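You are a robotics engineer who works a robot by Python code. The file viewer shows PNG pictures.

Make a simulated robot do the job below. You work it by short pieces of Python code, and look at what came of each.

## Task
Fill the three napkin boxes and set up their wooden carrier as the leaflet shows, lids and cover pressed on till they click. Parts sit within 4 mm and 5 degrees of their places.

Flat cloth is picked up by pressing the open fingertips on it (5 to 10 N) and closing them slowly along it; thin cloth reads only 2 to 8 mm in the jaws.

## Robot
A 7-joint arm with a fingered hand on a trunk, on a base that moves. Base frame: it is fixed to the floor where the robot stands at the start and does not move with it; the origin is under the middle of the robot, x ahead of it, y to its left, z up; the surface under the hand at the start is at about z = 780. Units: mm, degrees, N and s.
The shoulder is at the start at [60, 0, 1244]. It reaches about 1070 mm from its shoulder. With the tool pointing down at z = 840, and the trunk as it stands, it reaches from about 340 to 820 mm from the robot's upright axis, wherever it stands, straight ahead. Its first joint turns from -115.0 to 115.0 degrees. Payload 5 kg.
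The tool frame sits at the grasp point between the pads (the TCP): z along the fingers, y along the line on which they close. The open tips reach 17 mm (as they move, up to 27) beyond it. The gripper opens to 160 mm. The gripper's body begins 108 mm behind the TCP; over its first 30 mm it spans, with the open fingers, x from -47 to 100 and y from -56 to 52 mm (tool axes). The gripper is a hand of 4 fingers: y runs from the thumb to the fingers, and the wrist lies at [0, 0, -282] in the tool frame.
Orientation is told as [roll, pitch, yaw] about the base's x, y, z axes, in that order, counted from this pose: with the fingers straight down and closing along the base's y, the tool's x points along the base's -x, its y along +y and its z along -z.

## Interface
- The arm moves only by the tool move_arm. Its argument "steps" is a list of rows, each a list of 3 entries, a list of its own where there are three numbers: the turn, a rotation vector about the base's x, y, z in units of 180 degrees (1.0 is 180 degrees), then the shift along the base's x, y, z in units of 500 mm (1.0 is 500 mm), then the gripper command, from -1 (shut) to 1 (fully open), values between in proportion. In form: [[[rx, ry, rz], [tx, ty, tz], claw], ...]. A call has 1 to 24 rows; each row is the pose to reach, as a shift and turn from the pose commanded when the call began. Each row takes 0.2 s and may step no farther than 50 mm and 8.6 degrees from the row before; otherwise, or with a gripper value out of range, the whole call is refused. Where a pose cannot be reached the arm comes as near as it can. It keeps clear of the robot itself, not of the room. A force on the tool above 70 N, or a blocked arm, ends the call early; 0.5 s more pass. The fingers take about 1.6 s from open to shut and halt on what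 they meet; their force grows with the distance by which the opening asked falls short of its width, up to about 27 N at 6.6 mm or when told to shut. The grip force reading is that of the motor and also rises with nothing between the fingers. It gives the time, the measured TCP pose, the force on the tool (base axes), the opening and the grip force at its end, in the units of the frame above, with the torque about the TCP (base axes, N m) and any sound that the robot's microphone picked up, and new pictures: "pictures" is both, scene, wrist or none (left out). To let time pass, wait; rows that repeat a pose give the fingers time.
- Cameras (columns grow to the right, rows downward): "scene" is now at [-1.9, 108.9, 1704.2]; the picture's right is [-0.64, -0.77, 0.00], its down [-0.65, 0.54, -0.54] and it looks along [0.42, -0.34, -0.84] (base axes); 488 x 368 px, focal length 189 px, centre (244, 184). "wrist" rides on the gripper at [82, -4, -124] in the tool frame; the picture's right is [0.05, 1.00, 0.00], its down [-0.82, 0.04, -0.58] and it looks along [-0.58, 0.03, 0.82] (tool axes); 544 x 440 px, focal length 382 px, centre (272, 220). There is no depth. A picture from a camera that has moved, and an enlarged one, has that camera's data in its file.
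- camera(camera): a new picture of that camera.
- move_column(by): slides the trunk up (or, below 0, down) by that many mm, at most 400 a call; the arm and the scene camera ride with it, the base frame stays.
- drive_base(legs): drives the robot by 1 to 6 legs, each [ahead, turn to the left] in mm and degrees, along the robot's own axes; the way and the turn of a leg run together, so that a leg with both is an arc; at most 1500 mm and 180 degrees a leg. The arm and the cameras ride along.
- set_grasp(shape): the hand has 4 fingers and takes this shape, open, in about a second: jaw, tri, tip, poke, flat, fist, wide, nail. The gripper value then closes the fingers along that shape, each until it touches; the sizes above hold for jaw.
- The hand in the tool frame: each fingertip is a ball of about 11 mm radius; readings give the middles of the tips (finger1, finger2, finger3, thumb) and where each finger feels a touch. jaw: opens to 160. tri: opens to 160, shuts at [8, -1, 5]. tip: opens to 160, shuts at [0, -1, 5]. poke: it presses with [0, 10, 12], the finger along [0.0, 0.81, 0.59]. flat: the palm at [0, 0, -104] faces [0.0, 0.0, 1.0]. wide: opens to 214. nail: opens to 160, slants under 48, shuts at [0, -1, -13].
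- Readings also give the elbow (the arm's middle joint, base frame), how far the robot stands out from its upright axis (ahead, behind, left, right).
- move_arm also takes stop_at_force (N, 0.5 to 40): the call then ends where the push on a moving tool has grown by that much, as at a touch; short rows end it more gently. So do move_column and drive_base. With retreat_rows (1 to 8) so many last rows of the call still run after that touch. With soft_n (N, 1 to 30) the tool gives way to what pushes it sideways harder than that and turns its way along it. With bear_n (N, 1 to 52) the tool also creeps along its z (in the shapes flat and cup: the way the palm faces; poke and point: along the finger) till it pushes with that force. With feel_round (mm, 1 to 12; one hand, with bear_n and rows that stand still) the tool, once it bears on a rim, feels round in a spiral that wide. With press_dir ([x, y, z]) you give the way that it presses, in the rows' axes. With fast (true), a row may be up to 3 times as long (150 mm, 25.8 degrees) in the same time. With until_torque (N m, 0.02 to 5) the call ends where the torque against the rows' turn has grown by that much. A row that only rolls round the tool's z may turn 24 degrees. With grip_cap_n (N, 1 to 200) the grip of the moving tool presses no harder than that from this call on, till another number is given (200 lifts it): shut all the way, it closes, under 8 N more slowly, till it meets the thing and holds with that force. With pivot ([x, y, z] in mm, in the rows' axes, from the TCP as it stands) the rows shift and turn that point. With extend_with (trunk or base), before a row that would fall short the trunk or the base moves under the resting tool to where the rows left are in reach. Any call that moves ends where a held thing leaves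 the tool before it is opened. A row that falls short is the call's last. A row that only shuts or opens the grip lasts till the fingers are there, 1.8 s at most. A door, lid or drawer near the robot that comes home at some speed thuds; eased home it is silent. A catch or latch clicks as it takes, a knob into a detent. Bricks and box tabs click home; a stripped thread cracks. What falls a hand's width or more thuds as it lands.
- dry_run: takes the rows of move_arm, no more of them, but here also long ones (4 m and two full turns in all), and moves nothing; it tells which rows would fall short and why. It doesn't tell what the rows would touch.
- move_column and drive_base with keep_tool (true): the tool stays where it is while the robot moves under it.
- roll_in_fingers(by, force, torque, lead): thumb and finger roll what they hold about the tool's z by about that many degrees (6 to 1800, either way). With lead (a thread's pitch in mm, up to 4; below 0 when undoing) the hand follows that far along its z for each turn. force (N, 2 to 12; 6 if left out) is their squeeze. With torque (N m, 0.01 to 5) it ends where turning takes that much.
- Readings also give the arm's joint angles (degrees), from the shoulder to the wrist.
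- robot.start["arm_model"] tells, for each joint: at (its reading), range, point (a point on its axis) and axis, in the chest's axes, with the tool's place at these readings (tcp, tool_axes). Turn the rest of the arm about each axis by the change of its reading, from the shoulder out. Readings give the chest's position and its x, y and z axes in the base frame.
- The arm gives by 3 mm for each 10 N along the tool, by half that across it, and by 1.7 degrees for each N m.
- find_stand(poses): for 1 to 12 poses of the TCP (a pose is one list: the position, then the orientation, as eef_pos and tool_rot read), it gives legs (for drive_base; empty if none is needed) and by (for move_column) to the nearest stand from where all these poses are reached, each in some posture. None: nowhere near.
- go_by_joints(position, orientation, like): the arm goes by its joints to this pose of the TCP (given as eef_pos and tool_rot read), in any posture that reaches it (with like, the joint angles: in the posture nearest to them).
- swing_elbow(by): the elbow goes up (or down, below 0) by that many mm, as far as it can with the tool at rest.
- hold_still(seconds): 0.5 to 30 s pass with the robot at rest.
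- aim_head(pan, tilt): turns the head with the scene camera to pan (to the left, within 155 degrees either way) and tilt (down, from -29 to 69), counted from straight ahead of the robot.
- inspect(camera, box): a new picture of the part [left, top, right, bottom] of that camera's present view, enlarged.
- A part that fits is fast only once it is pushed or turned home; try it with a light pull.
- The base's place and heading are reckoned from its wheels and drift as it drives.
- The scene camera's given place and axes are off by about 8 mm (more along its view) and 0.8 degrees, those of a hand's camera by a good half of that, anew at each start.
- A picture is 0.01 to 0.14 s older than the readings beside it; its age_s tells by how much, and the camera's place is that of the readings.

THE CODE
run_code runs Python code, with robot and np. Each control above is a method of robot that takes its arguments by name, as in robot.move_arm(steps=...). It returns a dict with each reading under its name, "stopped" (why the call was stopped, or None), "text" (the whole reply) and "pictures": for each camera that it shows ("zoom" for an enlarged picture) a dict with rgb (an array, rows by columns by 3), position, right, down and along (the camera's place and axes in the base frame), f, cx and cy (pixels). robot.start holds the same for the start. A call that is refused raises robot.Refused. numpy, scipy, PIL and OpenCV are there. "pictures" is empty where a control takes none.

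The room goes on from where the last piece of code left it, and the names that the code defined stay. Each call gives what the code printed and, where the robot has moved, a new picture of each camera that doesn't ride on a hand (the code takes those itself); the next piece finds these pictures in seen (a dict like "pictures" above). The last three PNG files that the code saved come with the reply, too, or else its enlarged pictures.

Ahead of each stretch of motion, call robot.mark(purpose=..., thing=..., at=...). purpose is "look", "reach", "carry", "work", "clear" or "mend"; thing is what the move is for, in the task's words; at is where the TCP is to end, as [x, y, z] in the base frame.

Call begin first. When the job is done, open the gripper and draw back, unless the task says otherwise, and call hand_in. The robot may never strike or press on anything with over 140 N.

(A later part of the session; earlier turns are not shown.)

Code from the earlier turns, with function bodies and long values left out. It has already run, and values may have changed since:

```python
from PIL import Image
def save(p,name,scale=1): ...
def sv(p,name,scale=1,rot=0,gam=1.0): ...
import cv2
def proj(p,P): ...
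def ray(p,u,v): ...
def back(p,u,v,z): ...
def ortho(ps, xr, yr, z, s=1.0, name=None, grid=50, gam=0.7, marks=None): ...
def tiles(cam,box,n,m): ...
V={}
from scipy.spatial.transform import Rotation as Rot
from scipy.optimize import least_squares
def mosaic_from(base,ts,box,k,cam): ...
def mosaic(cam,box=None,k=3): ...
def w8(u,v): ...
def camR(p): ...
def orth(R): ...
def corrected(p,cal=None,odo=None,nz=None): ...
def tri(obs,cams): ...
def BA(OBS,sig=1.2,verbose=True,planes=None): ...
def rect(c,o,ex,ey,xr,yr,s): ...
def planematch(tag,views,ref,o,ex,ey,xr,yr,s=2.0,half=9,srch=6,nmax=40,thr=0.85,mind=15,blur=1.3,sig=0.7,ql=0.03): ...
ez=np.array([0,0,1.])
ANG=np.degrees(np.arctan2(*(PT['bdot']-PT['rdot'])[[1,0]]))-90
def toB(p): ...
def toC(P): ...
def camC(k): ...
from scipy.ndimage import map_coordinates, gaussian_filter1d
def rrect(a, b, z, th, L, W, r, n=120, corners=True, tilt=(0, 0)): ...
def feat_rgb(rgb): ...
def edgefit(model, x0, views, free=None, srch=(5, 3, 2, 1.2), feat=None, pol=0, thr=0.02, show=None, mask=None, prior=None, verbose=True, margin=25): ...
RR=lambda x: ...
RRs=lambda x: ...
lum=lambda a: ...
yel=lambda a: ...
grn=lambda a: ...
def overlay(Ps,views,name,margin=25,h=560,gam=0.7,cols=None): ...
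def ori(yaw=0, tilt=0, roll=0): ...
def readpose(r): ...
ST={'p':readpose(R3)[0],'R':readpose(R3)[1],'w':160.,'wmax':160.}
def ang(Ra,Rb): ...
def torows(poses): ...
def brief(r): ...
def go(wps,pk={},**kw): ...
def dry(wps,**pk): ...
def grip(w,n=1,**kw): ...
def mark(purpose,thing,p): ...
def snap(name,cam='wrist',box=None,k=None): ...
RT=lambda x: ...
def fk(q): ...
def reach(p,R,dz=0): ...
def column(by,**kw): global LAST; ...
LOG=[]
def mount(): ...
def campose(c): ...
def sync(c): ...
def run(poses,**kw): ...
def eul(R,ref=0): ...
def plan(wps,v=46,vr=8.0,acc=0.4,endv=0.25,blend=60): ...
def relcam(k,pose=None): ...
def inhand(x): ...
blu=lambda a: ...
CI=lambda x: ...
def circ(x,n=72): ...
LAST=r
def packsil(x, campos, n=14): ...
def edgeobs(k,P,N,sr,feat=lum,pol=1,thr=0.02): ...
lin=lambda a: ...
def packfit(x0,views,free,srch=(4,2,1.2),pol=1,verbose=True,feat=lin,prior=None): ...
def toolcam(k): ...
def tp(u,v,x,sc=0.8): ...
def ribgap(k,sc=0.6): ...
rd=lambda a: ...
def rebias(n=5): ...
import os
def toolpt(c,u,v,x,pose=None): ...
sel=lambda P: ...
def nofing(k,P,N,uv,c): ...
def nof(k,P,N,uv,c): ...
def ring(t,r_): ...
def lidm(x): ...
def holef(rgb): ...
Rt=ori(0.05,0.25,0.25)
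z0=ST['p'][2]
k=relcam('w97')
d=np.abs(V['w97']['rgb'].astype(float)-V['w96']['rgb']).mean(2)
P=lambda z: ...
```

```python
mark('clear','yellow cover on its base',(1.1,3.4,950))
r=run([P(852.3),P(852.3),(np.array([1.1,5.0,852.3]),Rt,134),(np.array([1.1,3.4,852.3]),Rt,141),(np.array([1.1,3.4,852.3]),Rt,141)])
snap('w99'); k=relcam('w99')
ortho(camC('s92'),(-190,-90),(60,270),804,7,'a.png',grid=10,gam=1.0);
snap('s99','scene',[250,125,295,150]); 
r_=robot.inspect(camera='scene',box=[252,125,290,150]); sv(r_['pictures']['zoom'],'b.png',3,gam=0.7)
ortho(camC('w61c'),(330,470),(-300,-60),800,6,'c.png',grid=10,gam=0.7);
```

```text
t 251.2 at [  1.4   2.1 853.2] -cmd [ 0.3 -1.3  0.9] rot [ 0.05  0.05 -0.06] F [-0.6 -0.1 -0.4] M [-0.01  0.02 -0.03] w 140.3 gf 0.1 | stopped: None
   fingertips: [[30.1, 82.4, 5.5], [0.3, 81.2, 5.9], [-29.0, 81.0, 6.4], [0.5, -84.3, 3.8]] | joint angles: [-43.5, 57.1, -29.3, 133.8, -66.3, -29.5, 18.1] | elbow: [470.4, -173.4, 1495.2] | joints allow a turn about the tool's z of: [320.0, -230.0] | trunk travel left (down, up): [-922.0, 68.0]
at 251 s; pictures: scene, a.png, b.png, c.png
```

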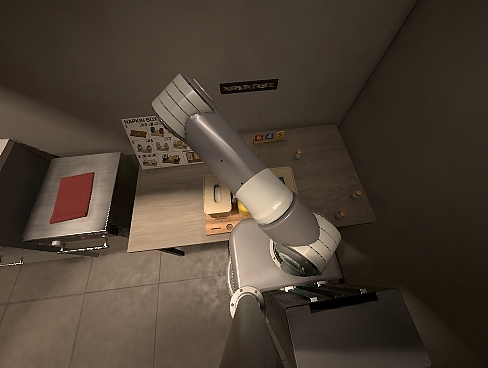

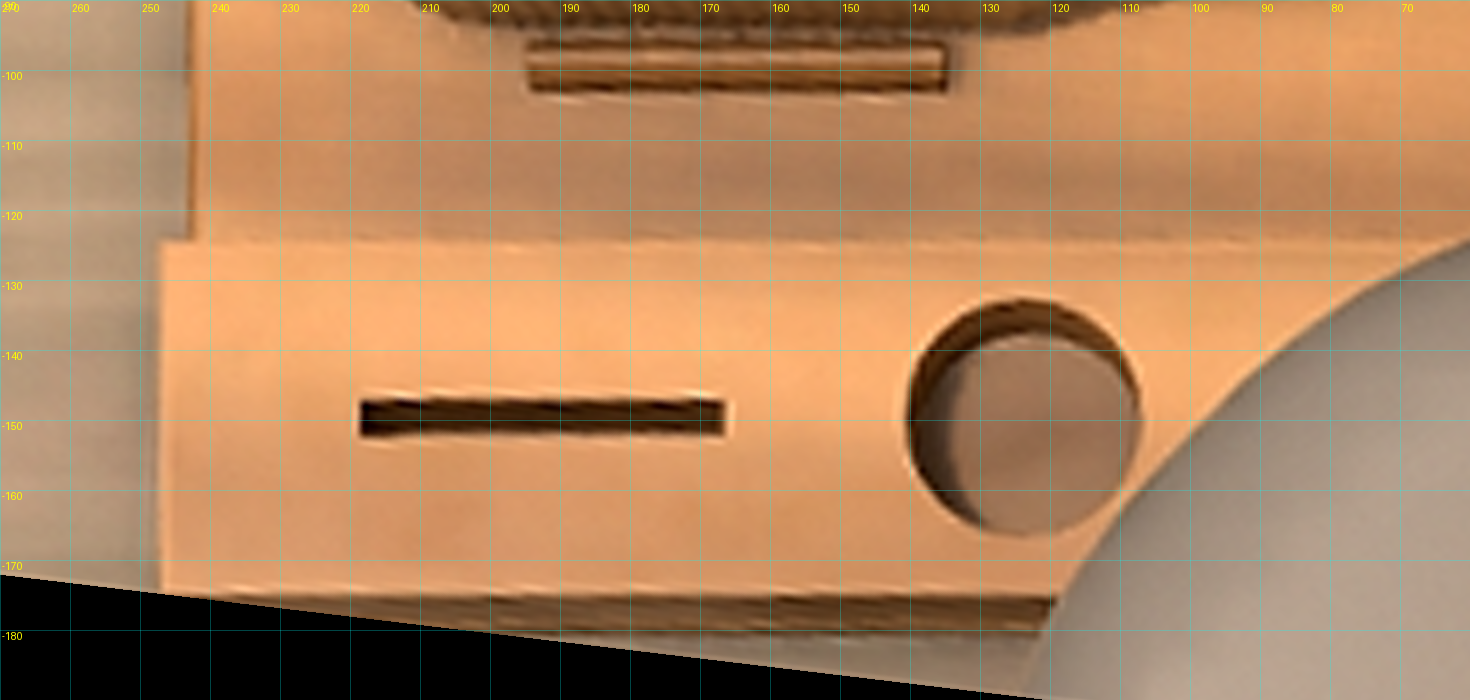

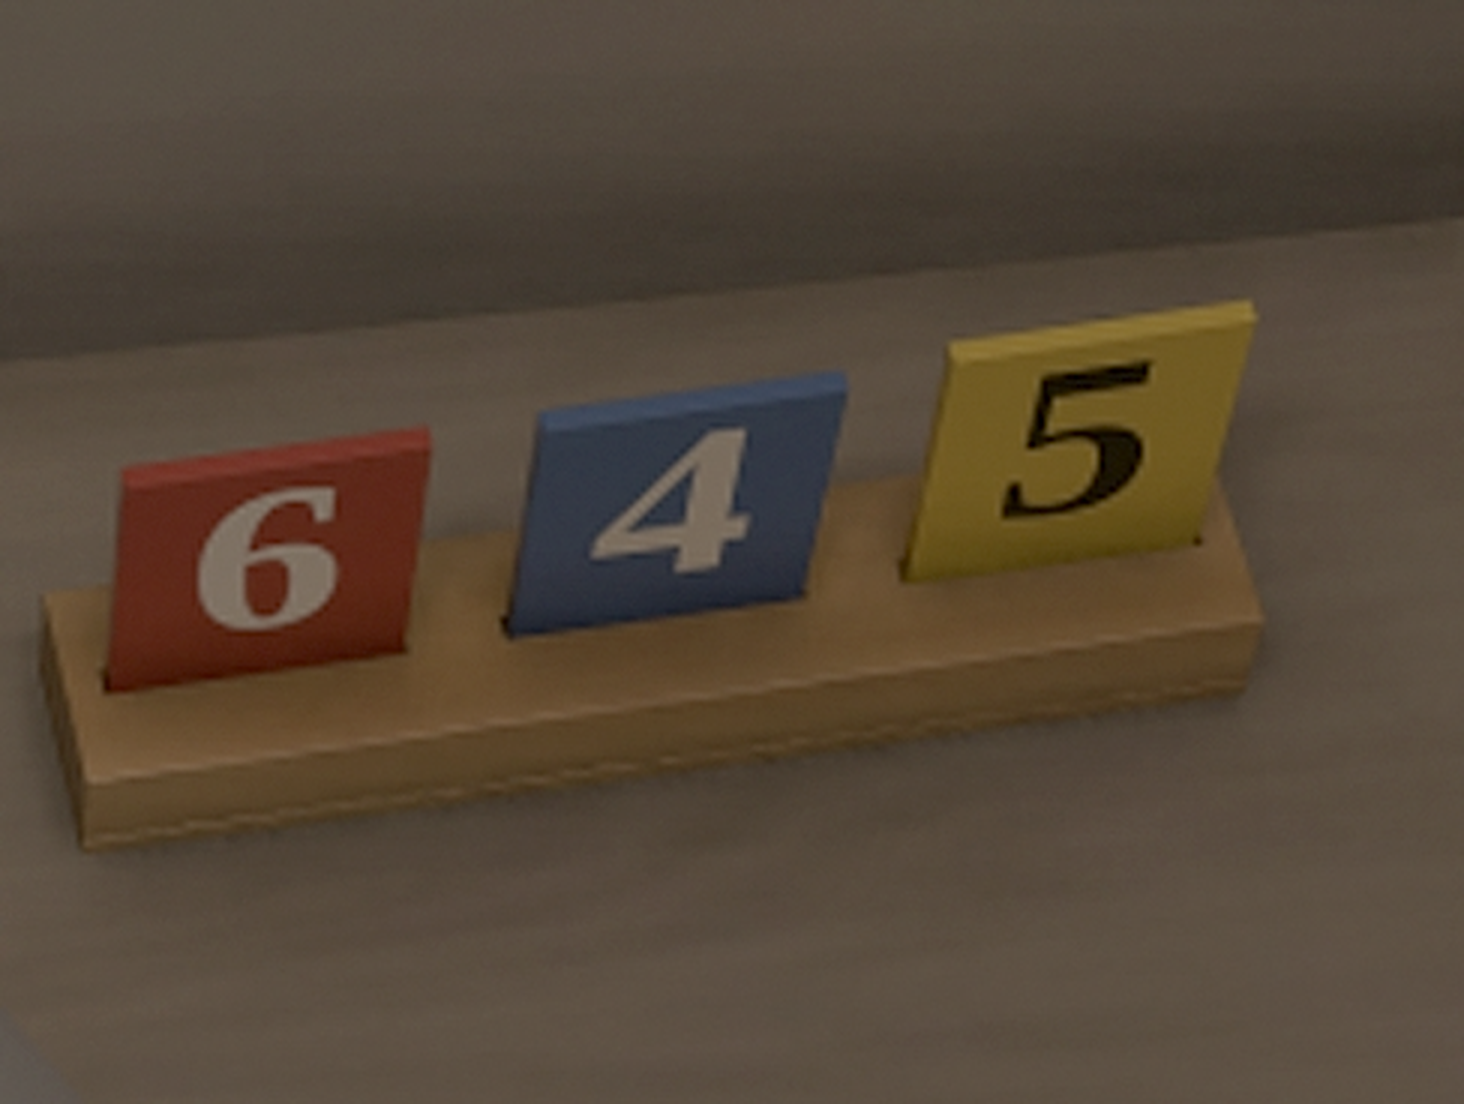

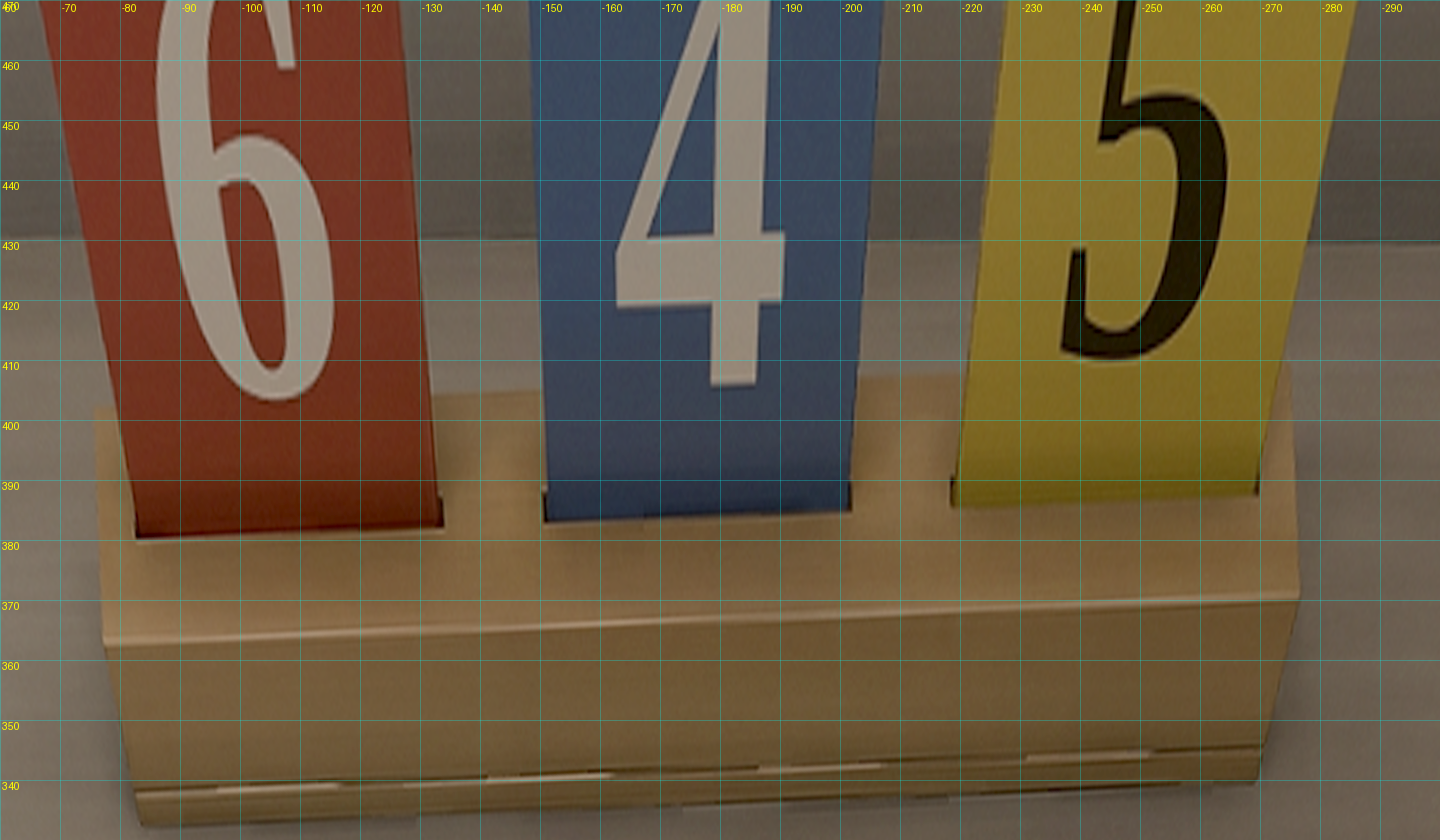

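```python
print(camC('s92')['position'].round(1))
def emu(wps,D,T): return [(np.array(w[0],float)+[D,0,-(T-70)],)+tuple(w[1:]) for w in wps]
def dry2(wps,**pk):
    ps=plan(wps,**pk); n=len(ps)
    if n>24: ps=[ps[int(i)] for i in np.linspace(0,n-1,24)]
    t=robot.dry_run(steps=torows(ps))['text']; print(n,'rows:',t.split('fingertips')[0][:600])
for D in (50,70):
    print('--- D',D)
    for b in (123.5,-41.5,-206.5):
        dry2(emu([((0,b,985),ori(8),50,30),((-149,b,925 if b>0 else 905),ori(10),50,10),((-149,b,836),ori(10),50)],D,135))
    for b in (27.5,-137.5):
        dry2(emu([((-20,b,985),ori(0,-5),50,30),((-152,b,950),ori(0,-8),50,20),((-149,b,880),ori(0,8),50,10),((-149,b,842),ori(0,8),50)],D,135))
    dry2(emu([((100,-100,985),ori(0,8),50,30),((388,-108,900),ori(0,8),50,10),((388,-108,846),ori(0,8),50)],D,135))
    dry2(emu([((100,-100,985),ori(0,8),50,30),((392,-244,900),ori(0,12),50,10),((392,-244,846),ori(0,12),50)],D,135))
```

```text
[-379.3   66.5 1774.1]
--- D 50
11 rows: every row is in reach

9 rows: every row is in reach

12 rows: every row is in reach

9 rows: every row is in reach

11 rows: would fall short: row 8, 9 (row 8: joint 4 at its end (1 is at the shoulder); short by 11.0 mm and 3.0 degrees; another posture of the arm reaches the last pose; with extend_with the robot looks for a place from which the rows are in reach)

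14 rows: every row is in reach

15 rows: every row is in reach

--- D 70
11 rows: every row is in reach

9 rows: every row is in reach

12 rows: every row is in reach

9 rows: every row is in reach

11 rows: every row is in reach

15 rows: every row is in reach

15 rows: would fall short: row 15 (row 15: the arm is stretched; short by 9.0 mm and 0.0 degrees; the last pose is in reach with the trunk moved by -50.0 mm; with extend_with the robot looks for a place from which the rows are in reach)
at 251 s; pictures: scene
```

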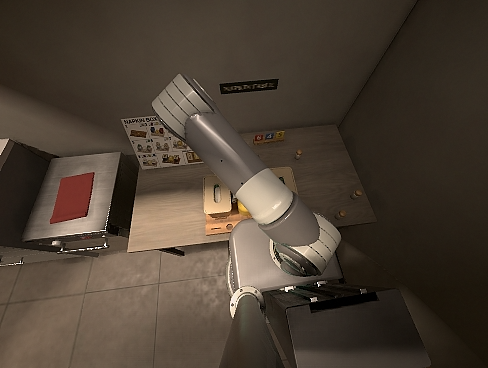

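```python
c=camC('s98'); SHK=[]
for top,bot in (((249,201),(213,311)),((996,712),(915,806)),((795,973),(722,1056))):
    out=[]
    for zt in (850,853,856):
        out.append(back(c,top[0]/2.5,top[1]/2.5,zt)[:2].round(1))
    print(out)
def shk(x):
    # a,b,r,zjoint: bottom circle (near half) and the body/cap joint (near half)
    cp=camC(SV)['position']; d=np.arctan2(cp[1]-x[1],cp[0]-x[0]); t=d+np.linspace(-1.35,1.35,25)
    N=np.stack([np.cos(t),np.sin(t),0*t],1)
    return np.r_[np.array([x[0],x[1],781])+x[2]*N,np.array([x[0],x[1],x[3]])+x[2]*N],np.r_[N,N]
SV='s98'
Ps=[]
for a,b in ((238,-330),(-57.8,-576.6),(-156.7,-454.3)):
    Ps.append(shk([a,b,15,833])[0]); Ps.append(np.array([[a,b,852.]]))
ims=[]
for i in range(3):
    overlay(Ps[2*i:2*i+2],['s98'],f't{i}.png',h=560,margin=20,gam=0.6); ims.append(Image.open(f't{i}.png'))
o=Image.new('RGB',(sum(i.width for i in ims),560)); x=0
for i in ims: o.paste(i,(x,0)); x+=i.width
for i in range(3): os.remove(f't{i}.png')
o.resize((min(1800,o.width),int(560*min(1800,o.width)/o.width))).save('a.png')
```

```text
[array([ 237.2, -329.4]), array([ 235.2, -328.1]), array([ 233.2, -326.8])]
[array([ -57.8, -578. ]), array([ -58.8, -575.9]), array([ -59.8, -573.8])]
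[array([-157.8, -454.8]), array([-158.5, -453.1]), array([-159.3, -451.4])]
at 251 s; pictures: a.png
```

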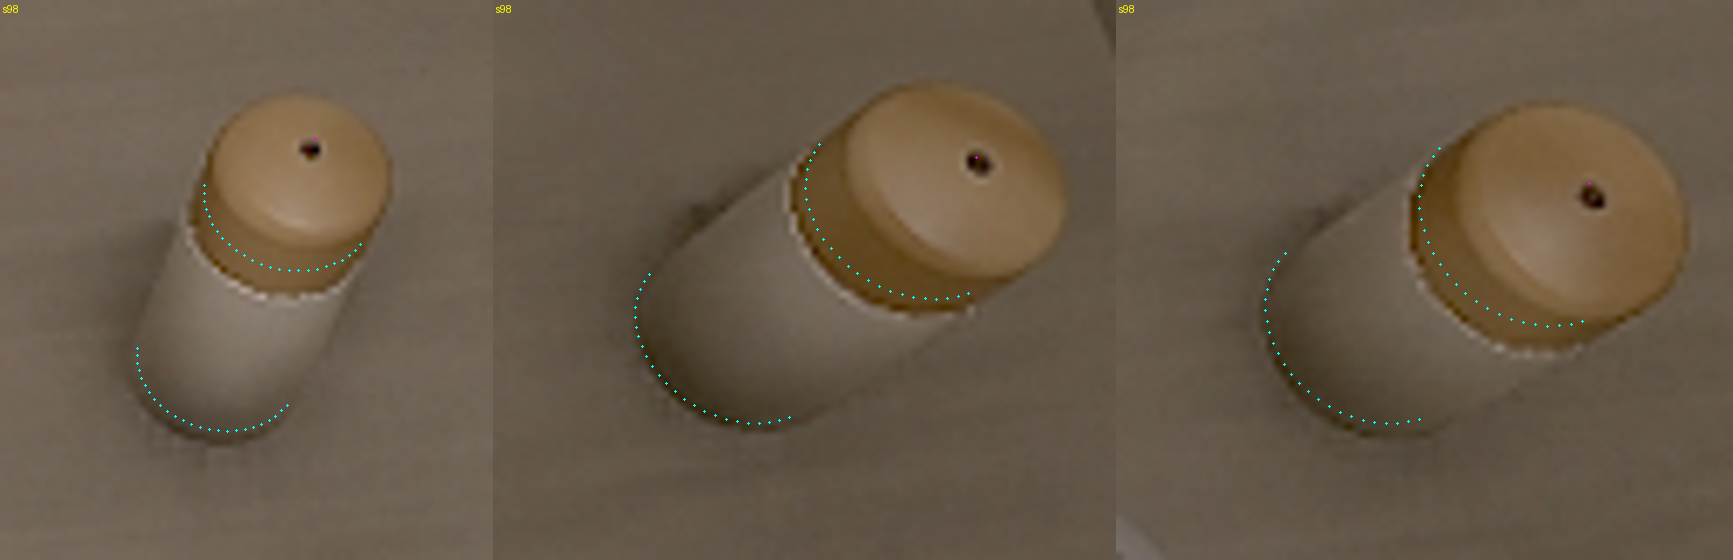

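```python
Rs=ori(10); gs=np.array([236.5,-328.6,838])+Rs@np.array([0,1.2,0])
mark('reach','shaker (for the left hole)',gs)
p=ST['p']
wps=[((p[0],p[1],965),ori(0.05),141,20),((195,-270,958),ori(9),60,50),((gs[0],gs[1],885),Rs,56,25),(gs,Rs,56)]
ps=plan(wps,acc=0.3)
for p,R,w in ps: print(p.round(0),eul(R).round(0),round(w))
r=go(wps,pk=dict(acc=0.3))
snap('w100'); k=relcam('w100'); snap('s100','scene',[195,160,310,235])
sv(V['w100'],'a.png',1,gam=0.7); sv(V['s100'],'b.png',2,gam=0.9)
```

```text
[  1.   3. 865.] [0. 0. 0.] 141
[  1.   3. 891.] [0. 0. 0.] 141
[  1.   3. 930.] [0. 0. 0.] 141
[ 10. -10. 964.] [0. 0. 0.] 137
[ 35. -45. 964.] [ 2. -0.  0.] 127
[ 60. -80. 963.] [ 3. -0.  0.] 116
[  85. -115.  962.] [ 4. -0.  0.] 106
[ 110. -151.  961.] [ 5. -0.  0.] 95
[ 135. -186.  960.] [ 6. -0.  0.] 85
[ 160. -221.  959.] [ 7. -0.  0.] 74
[ 185. -256.  954.] [ 8. -0.  0.] 65
[ 207. -287.  934.] [ 9. -0.  0.] 59
[ 225. -312.  904.] [10. -0.  0.] 57
[ 236. -326.  873.] [10. -0.  0.] 56
[ 236. -327.  849.] [10. -0.  0.] 56
[ 236. -327.  838.] [10. -0.  0.] 56
rows 16
t 254.9 at [ 235.5 -327.   838.2] -cmd [-0.8  0.4  0.2] rot [-0.28 -0.15  0.39] F [ 1.1  0.2 -0.1] M [ 0.   -0.01 -0.01] w 55.0 gf 0.1 | stopped: None
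   fingertips: [[29.8, 38.9, 7.8], [0.4, 40.0, 7.0], [-30.2, 39.2, 5.6], [-0.2, -40.9, 4.0]] | joint angles: [-1.0, 75.4, -40.1, 82.1, -105.5, -53.1, 33.6] | elbow: [542.2, -430.6, 1381.4] | joints allow a turn about the tool's z of: [140.0, -230.0] | trunk travel left (down, up): [-922.0, 68.0]
at 255 s; pictures: scene, a.png, b.png
```

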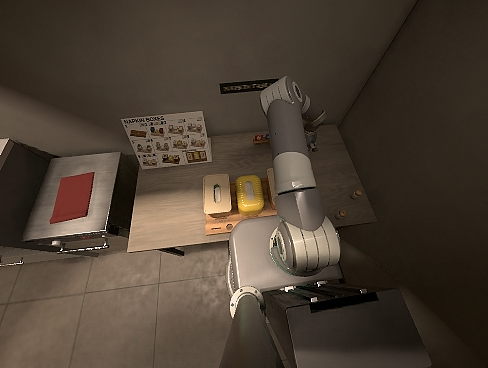

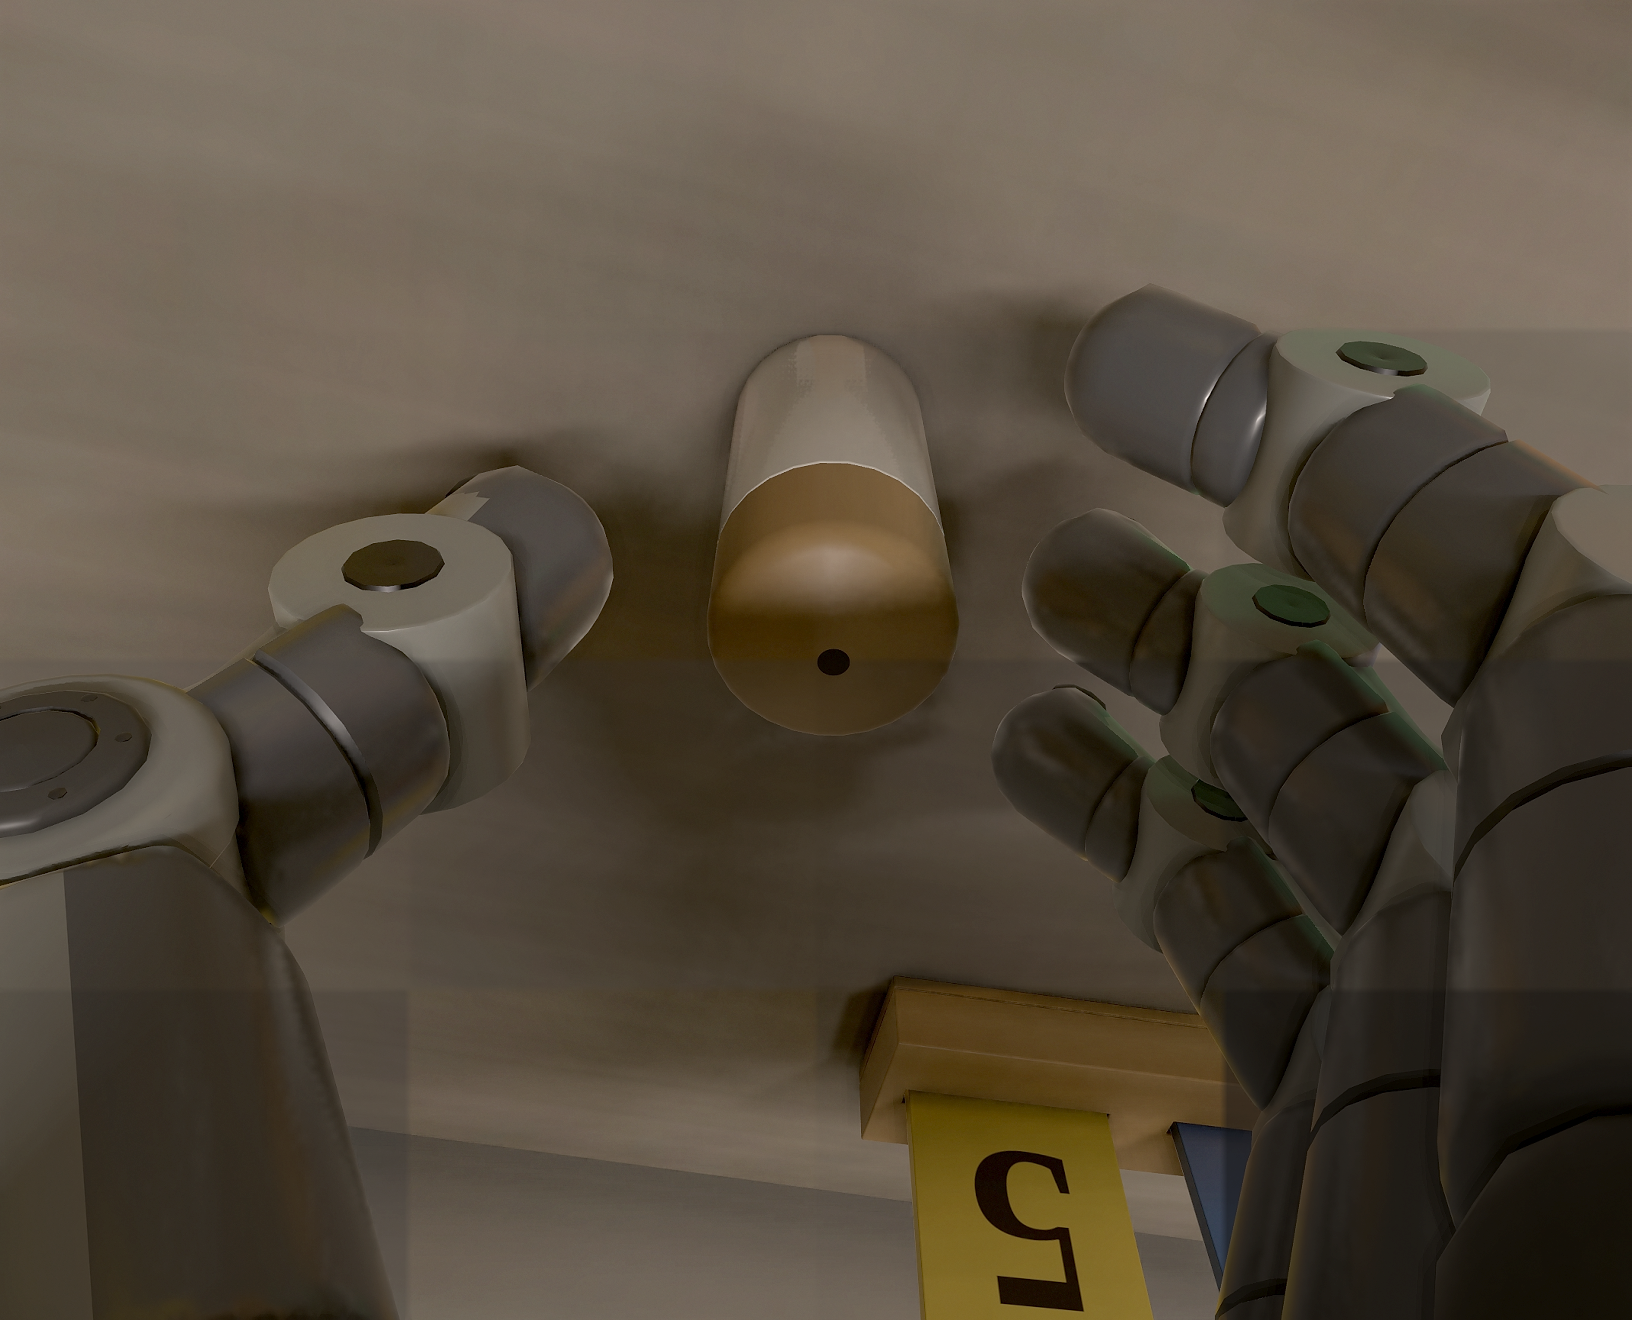

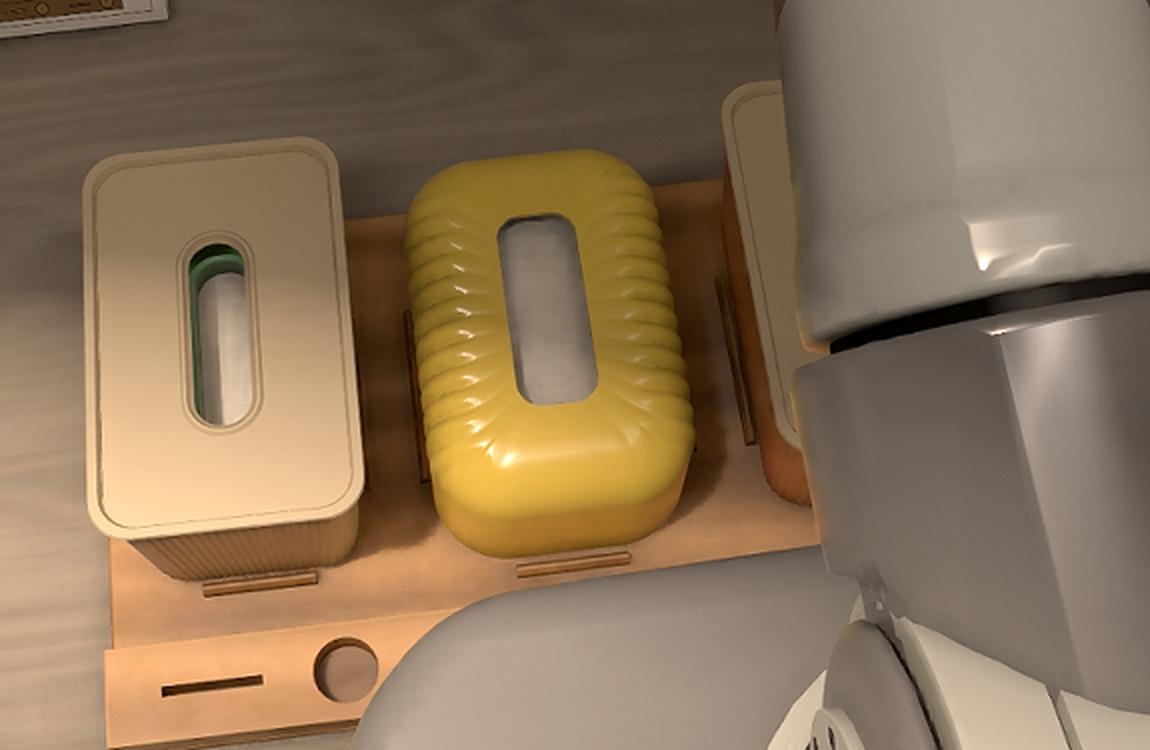

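```python
def shpts(x,cp):
    # x: a,b,zbottom,tilt_x,tilt_y,r,hj,ht
    R=Rot.from_euler('xy',x[3:5],degrees=True).as_matrix(); c=(cp-np.array(x[:3]))@R
    d=np.arctan2(c[1],c[0]); al=np.arccos(x[5]/np.hypot(c[0],c[1]))
    t=d+np.linspace(-1,1,21)*(al-0.12); N=np.stack([np.cos(t),np.sin(t),0*t],1); T=np.cross(ez,N)
    P=[x[5]*N,(x[5]-0.3)*N+[0,0,x[6]]]; Ns=[N,N]; Ts=[T,T]
    for s in(1,-1):
        n=np.array([np.cos(d+s*al),np.sin(d+s*al),0]); z=np.linspace(5,x[6]-3,14)
        P.append(x[5]*n+z[:,None]*ez); Ns.append(np.tile(n,(14,1))); Ts.append(np.tile(ez,(14,1)))
    f=lambda L:np.concatenate(L)@R.T
    return f(P)+x[:3],f(Ns),f(Ts),np.array(x[:3])+R@[0,0,x[7]]
def finddot(c,P,rad=40):
    u,v=proj(c,P).astype(int); g=cv2.GaussianBlur(c['rgb'][...,0].astype(np.float32),(0,0),2)[v-rad:v+rad,u-rad:u+rad]
    th=g.min()+0.4*(np.median(g)-g.min()); lab=cv2.connectedComponents((g<th).astype(np.uint8))[1]; m=lab==lab.flat[g.argmin()]
    yy,xx=np.nonzero(m); return np.array([xx.mean()+u-rad+.5,yy.mean()+v-rad+.5])
def shfit(x0,k,free,srch=(3,1.5,0.8),show=None,prior=None):
    c=camC(k); x=np.array(x0,float); F=feat_rgb(c['rgb']); F=cv2.GaussianBlur(F,(0,0),0.8)
    dot=finddot(c,shpts(x,c['position'])[3])
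    for sr in srch:
        P,N,T,_=shpts(x,c['position']); uv=proj(c,P); t2=proj(c,P+T*0.1)-uv; t2/=np.linalg.norm(t2,axis=1)[:,None]; n2=np.stack([-t2[:,1],t2[:,0]],1)
        R_=sr*c['f']/np.linalg.norm(P.mean(0)-c['position']); s=np.arange(-np.ceil(R_)-2,np.ceil(R_)+2.01,0.25); prof=0
        for off in(-3,-1.5,0,1.5,3):
            q=uv[:,None,:]+n2[:,None,:]*s[None,:,None]+t2[:,None,:]*off-0.5
            prof=prof+np.stack([map_coordinates(F[...,ch],[q[...,1],q[...,0]],order=1,mode='nearest') for ch in range(F.shape[2])],-1)/5
        g=np.linalg.norm(gaussian_filter1d(prof,3.0,axis=1,order=1)*4,axis=2); g[:,np.abs(s)>R_]=0; j=g.argmax(1); ok=(g.max(1)>0.008)&(np.abs(s[j])<R_-0.3)
        q=uv+n2*s[j][:,None]
        def res_(y):
            xx=x.copy(); xx[free]=y; P,_,_,D=shpts(xx,c['position'])
            return np.r_[((proj(c,P)-q)*n2).sum(1)[ok],np.tile(proj(c,D)-dot,6),(y-x[free])*1e-2,[(xx[i]-m)/s_ for i,m,s_ in (prior or [])]]
        rr=least_squares(res_,x[free],loss='cauchy',f_scale=1.0); x[free]=rr.x
    print(x.round(2),ok.sum(),'med',np.median(np.abs(rr.fun)).round(2))
    if show:
        P,_,_,D=shpts(x,c['position']); overlay([P,D[None]],[k],show,h=700,margin=220)
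    return x
xs=shfit([236.3,-328,779.8,0,0,15,45,72],k,[0,1,5,6,7],show='a.png')
print((np.array([xs[0],xs[1],832])-ST['p'])@ST['R'])
```

```text
[ 238.17 -325.5   779.8     0.      0.     16.4    47.73   71.19] 69 med 0.26
[-2.19  1.56  6.  ]
at 255 s; pictures: a.png
```

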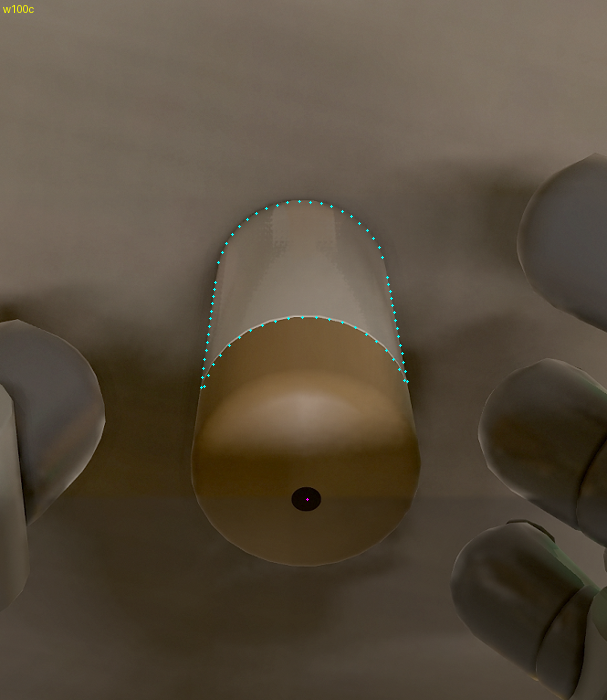

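```python
SM=xs[5:].copy()
p=ST['p']+ST['R']@np.array([-1.9,2.3,0])
r=run([(p,Rs,44),(p,Rs,44),(p,Rs,16)],grip_cap_n=8)
snap('w101'); k=relcam('w101')
xs=shfit(np.r_[238.2,-325.5,779.8,0,0,SM],k,[0,1,2,3,4],show='a.png')
print((np.array([xs[0],xs[1],832])-ST['p'])@ST['R'])
```

```text
t 256.5 at [ 237.5 -324.9  838.2] -cmd [-0.3 -0.1  0.2] rot [-0.26 -0.25  0.39] F [ 0.2  0.5 -0.6] M [ 0.03 -0.   -0.02] w 27.4 gf 8.2 | stopped: None
   mean force: [-0.19, 0.02, 0.08] | fingertips: [[29.7, 21.1, 5.4], [0.5, 25.9, 6.6], [-29.9, 24.1, 4.7], [-0.1, -25.3, 2.9]] | touch: [-, [0.6, 16.3, 6.9], -, [0.9, -13.8, 4.3]] | joint angles: [-1.3, 75.4, -40.0, 82.0, -105.5, -53.0, 33.9] | elbow: [540.4, -429.0, 1378.3] | joints allow a turn about the tool's z of: [140.0, -230.0] | trunk travel left (down, up): [-922.0, 68.0]
[ 237.94 -325.89  780.7    -2.67   -0.53   16.4    47.73   71.19] 68 med 0.21
[ 0.01 -1.08  6.  ]
at 256 s; pictures: scene, a.png
```

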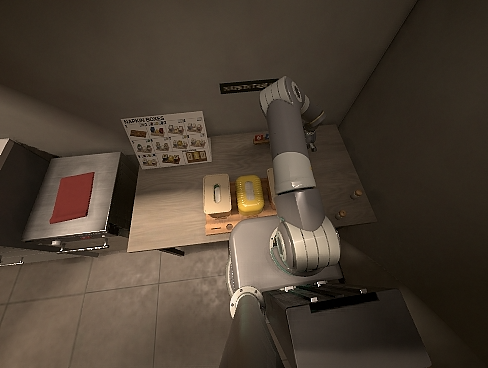

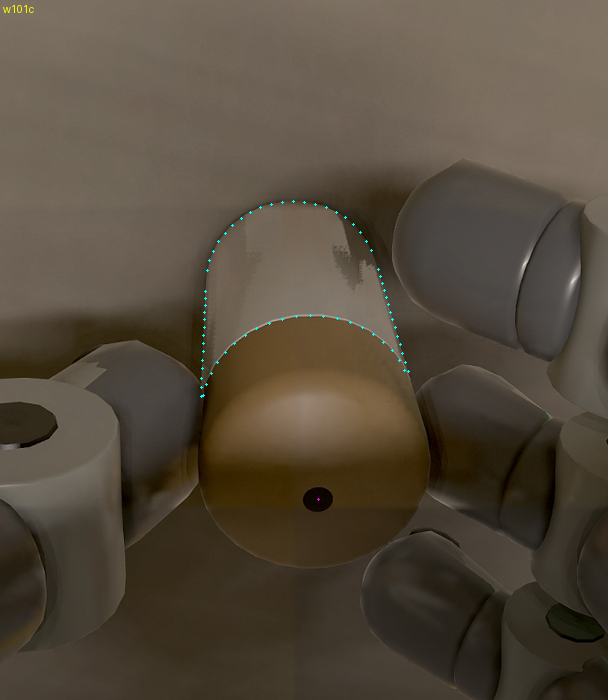

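```python
mark('carry','shaker into the left hole of the rail',(-149,124,838))
r=column(65)
def drive(d):
    global LAST
    b0=np.array(LAST['robot_xyh'] if 'robot_xyh' in LAST else [0,0,0])
    p0,R0_=readpose(LAST)
    r=robot.drive_base(legs=[[d,0]]); LAST=r
    h=np.radians(-10.3-ANG) if abs(ANG)>1 else np.radians(-10.3)-ANG
    ST['p']=ST['p']+d*np.array([np.cos(h),np.sin(h),0]); LOG.clear(); brief(r); return r
print(ANG,[k_ for k_ in LAST.keys()])
r=drive(-50); print(r['text'])
snap('s102','scene',[185,150,320,245]); snap('w102')
sv(V['s102'],'a.png',2,gam=0.9)
```

```text
t 257.8 at [ 236.9 -325.3  902. ] -cmd [-0.8 -0.4 -1. ] rot [-0.28 -0.15  0.39] F [-0.2  0.2 -0.3] M [-0.02 -0.   -0.02] w 22.3 gf 8.0 | stopped: None
   fingertips: [[29.3, 17.7, 5.2], [0.5, 25.9, 6.6], [-29.2, 19.1, 5.1], [0.3, -23.2, 4.0]] | touch: [-, [1.1, 18.2, 6.5], -, [1.1, -14.8, 5.5]] | joint angles: [-1.5, 75.6, -40.3, 82.0, -105.1, -53.1, 33.8] | elbow: [541.8, -430.8, 1446.9] | trunk travel left (down, up): [-987.0, 3.0]
-12.291173176122825 ['stopped', 'text', 't', 'eef_pos', 'tool_rot', 'ft_force', 'moment', 'grip_width', 'gripper_force', 'shape', 'fingertips', 'touch', 'joint angles', 'elbow', 'trunk travel left (down, up)', 'robot x, y, heading', 'stands out', 'chest position', 'chest axes', 'head pan, tilt', 'pictures']
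t 259.2 at [ 188.5 -327.   903. ] -cmd [ 0.7 -0.4  0. ] rot [-0.26 -0.25  0.39] F [ 1.2  0.4 -0.3] M [ 0.01  0.01 -0.03] w 22.3 gf 8.1 | stopped: None
   fingertips: [[29.3, 17.7, 5.2], [0.5, 25.9, 6.6], [-29.2, 19.1, 5.1], [0.3, -23.2, 4.0]] | touch: [-, [1.4, 18.0, 7.6], -, [0.8, -14.2, 5.0]] | joint angles: [-1.5, 75.6, -40.3, 82.0, -105.1, -53.2, 33.8] | elbow: [494.5, -419.0, 1446.5] | trunk travel left (down, up): [-987.0, 3.0]
t: 259.2
eef_pos: [618.4, -692.4, 903.0]
tool_rot: [-0.3, -0.2, -1.9]
ft_force: [1.2, 0.1, -0.3]
moment: [0.01, 0.01, -0.03]
grip_width: 22.3
gripper_force: 8.1
shape: jaw
fingertips: [[29.3, 17.7, 5.2], [0.5, 25.9, 6.6], [-29.2, 19.1, 5.1], [0.3, -23.2, 4.0]]
touch: [-, [1.4, 18.0, 7.6], -, [0.8, -14.2, 5.0]]
joint angles: [-1.5, 75.6, -40.3, 82.0, -105.1, -53.2, 33.8]
elbow: [494.5, -419.0, 1446.5]
trunk travel left (down, up): [-987.0, 3.0]
robot x, y, heading: [58.5, -326.9, -10.4]
stands out: [680.0, 302.0, 345.0, 345.0]
chest position: [61.2, -322.1, 1377.7]
chest axes: [[0.9833, -0.1818, -0.0007], [0.1818, 0.9833, 0.0], [0.0006, -0.0002, 1.0]]
head pan, tilt: [-8.0, 63.9]
at 259 s; pictures: scene, a.png
```

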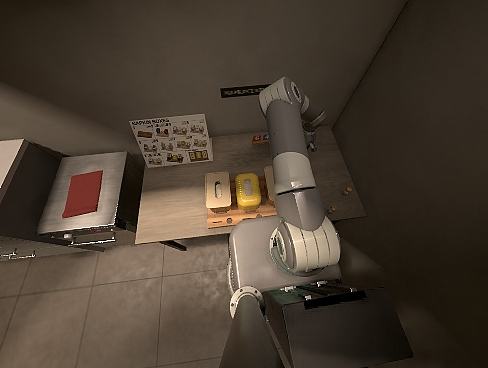

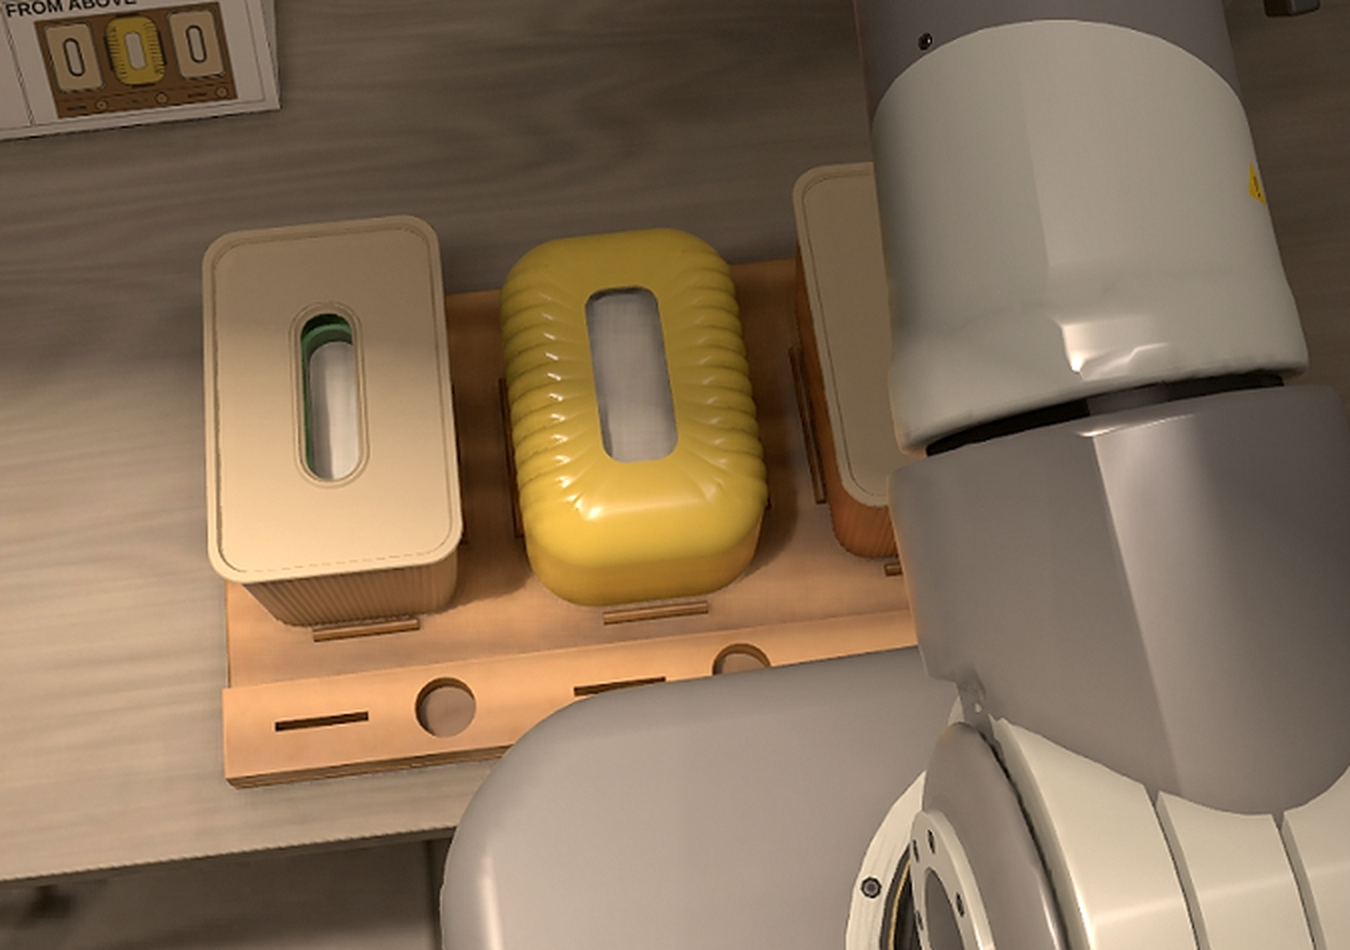

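```python
xl=edgefit(RR,[-3.1,164.9,922,-0.5,205.1,130.8,20.5],['s102'],[0,1,3],feat=lum,pol=1,srch=(4,2,1.5))
for s in ('s100','s102'):
    xh=edgefit(circ,[-149.6,123.7,804,17],[s],[0,1,3],feat=lum,pol=-1,srch=(3,1.5))
    xsl=edgefit(RRs,[-149.6,192.5,804,90,52,5,0.3],[s],[0,1,3,4,5],feat=lum,pol=-1,srch=(2,1.5))
k=relcam('w102')
xs=shfit(np.r_[ST['p']+[0.2,-1,-57.3],-2.7,-0.5,SM],k,[0,1,2,3,4],show='a.png')
def shin(xs):
    Ro=Rot.from_euler('xy',xs[3:5],degrees=True).as_matrix()
    return (np.array(xs[:3])-ST['p'])@ST['R'], ST['R'].T@Ro[:,2]
print(shin(xs))
SH=np.array([-375,-85,1244.])
```

```text
[ -3.13 164.72 922.    -0.49 205.1  130.8   20.5 ] {'s102': (118, 0.01)}
[-149.96  123.65  804.     16.82] {'s100': (72, 0.03)}
[-149.63  192.52  804.     90.11   51.54    4.68    0.3 ] {'s100': (90, 0.01)}
[-149.28  123.45  804.     16.8 ] {'s102': (72, 0.01)}
[-149.09  192.22  804.     90.     51.45    5.      0.3 ] {'s102': (90, 0.01)}
[ 187.78 -326.68  844.42   -1.96   -0.37   16.4    47.73   71.19] 65 med 0.21
(array([ 0.03, -0.11, 58.58]), array([ 0.  ,  0.03, -1.  ]))
at 259 s; pictures: a.png
```

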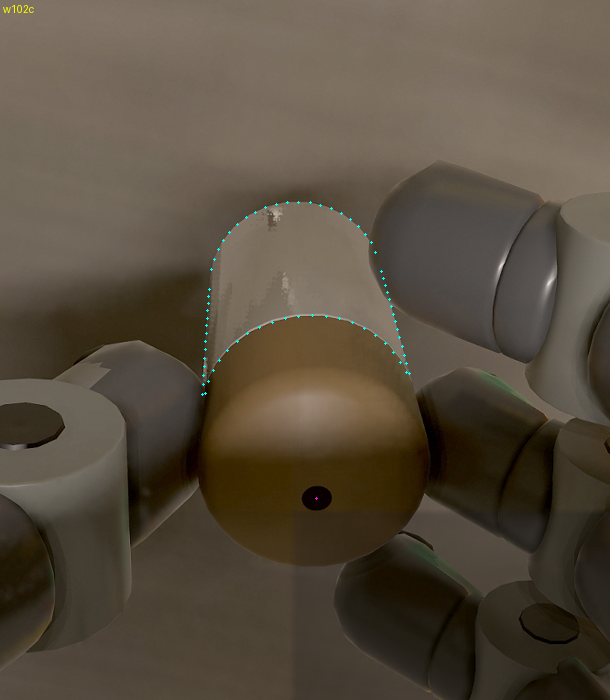

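```python
def upright(yaw,ax):
    R=ori(yaw); v=R@ax; v=v/np.linalg.norm(v); w=np.cross(v,ez); s=np.linalg.norm(w)
    return Rot.from_rotvec(w/max(s,1e-9)*np.arcsin(s)).as_matrix()@R
ob,ax=shin(xs); Rt=upright(10,ax); print(eul(Rt).round(2))
def tcp_for(bottom,R,ob): return np.array(bottom,float)-R@ob
t=tcp_for((-148.8,124,822),Rt,ob); print(t)
wps=[((160,-290,1000),None,None,60),((t[0]-1,t[1],1000),Rt,None,22),(t,None,None)]
ps=plan(wps,acc=0.3)
for p,R,w in ps: print(p.round(0),eul(R).round(0),round(reach(p,R,134)))
dry(wps,acc=0.3)
r=go(wps,pk=dict(acc=0.3))
snap('w103'); k=relcam('w103')
sv(V['w103'],'a.png',1,gam=1.0)
```

```text
[10.   -0.02  2.  ]
[-148.41  122.11  880.55]
[ 184. -322.  915.] [10. -0.  0.] 634
[ 178. -313.  939.] [10. -0.  0.] 618
[ 165. -297.  972.] [10. -0.  0.] 593
[ 143. -267.  995.] [10. -0.  0.] 559
[ 117. -233. 1000.] [10. -0.  0.] 523
[  91. -198. 1000.] [10. -0.  0.] 490
[  64. -163. 1000.] [10. -0.  1.] 457
[  38. -128. 1000.] [10. -0.  1.] 427
[  12.  -92. 1000.] [10. -0.  1.] 399
[ -15.  -57. 1000.] [10. -0.  1.] 375
[ -41.  -22. 1000.] [10. -0.  1.] 353
[ -67.   13. 1000.] [10. -0.  1.] 336
[ -94.   48. 1000.] [10. -0.  2.] 324
[-120.   83. 1000.] [10. -0.  2.] 317
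[-146.  117.  995.] [10. -0.  2.] 317
[-149.  122.  953.] [10. -0.  2.] 334
[-149.  122.  916.] [10. -0.  2.] 352
[-149.  122.  892.] [10. -0.  2.] 365
[-148.  122.  881.] [10. -0.  2.] 371
19 rows: every row is in reach
fingertips at the last pose, as now bent (base frame): [[355.0, -162.0, 876.0], [385.0, -155.0, 875.0], [415.0, -163.0, 876.0], [383.0, -205.0, 876.0]]
rows 19
t 263.6 at [-147.6  122.6  880.5] -cmd [ 0.8  0.4 -0.1] rot [-0.11  0.06  0.59] F [ 0.4 -0.1 -0.4] M [ 0.04 -0.02 -0.01] w 22.4 gf 7.6 | stopped: None
   fingertips: [[29.3, 17.7, 5.2], [0.5, 25.9, 6.6], [-30.4, 18.4, 4.2], [0.3, -23.2, 4.0]] | touch: [-, [1.5, 18.0, 7.1], -, [0.9, -13.8, 4.6]] | joint angles: [-64.4, 61.3, -22.0, 135.2, -46.2, -30.0, 13.7] | elbow: [342.7, -52.6, 1527.5] | joints allow a turn about the tool's z of: [300.0, -180.0] | trunk travel left (down, up): [-987.0, 3.0]
at 264 s; pictures: scene, a.png
```

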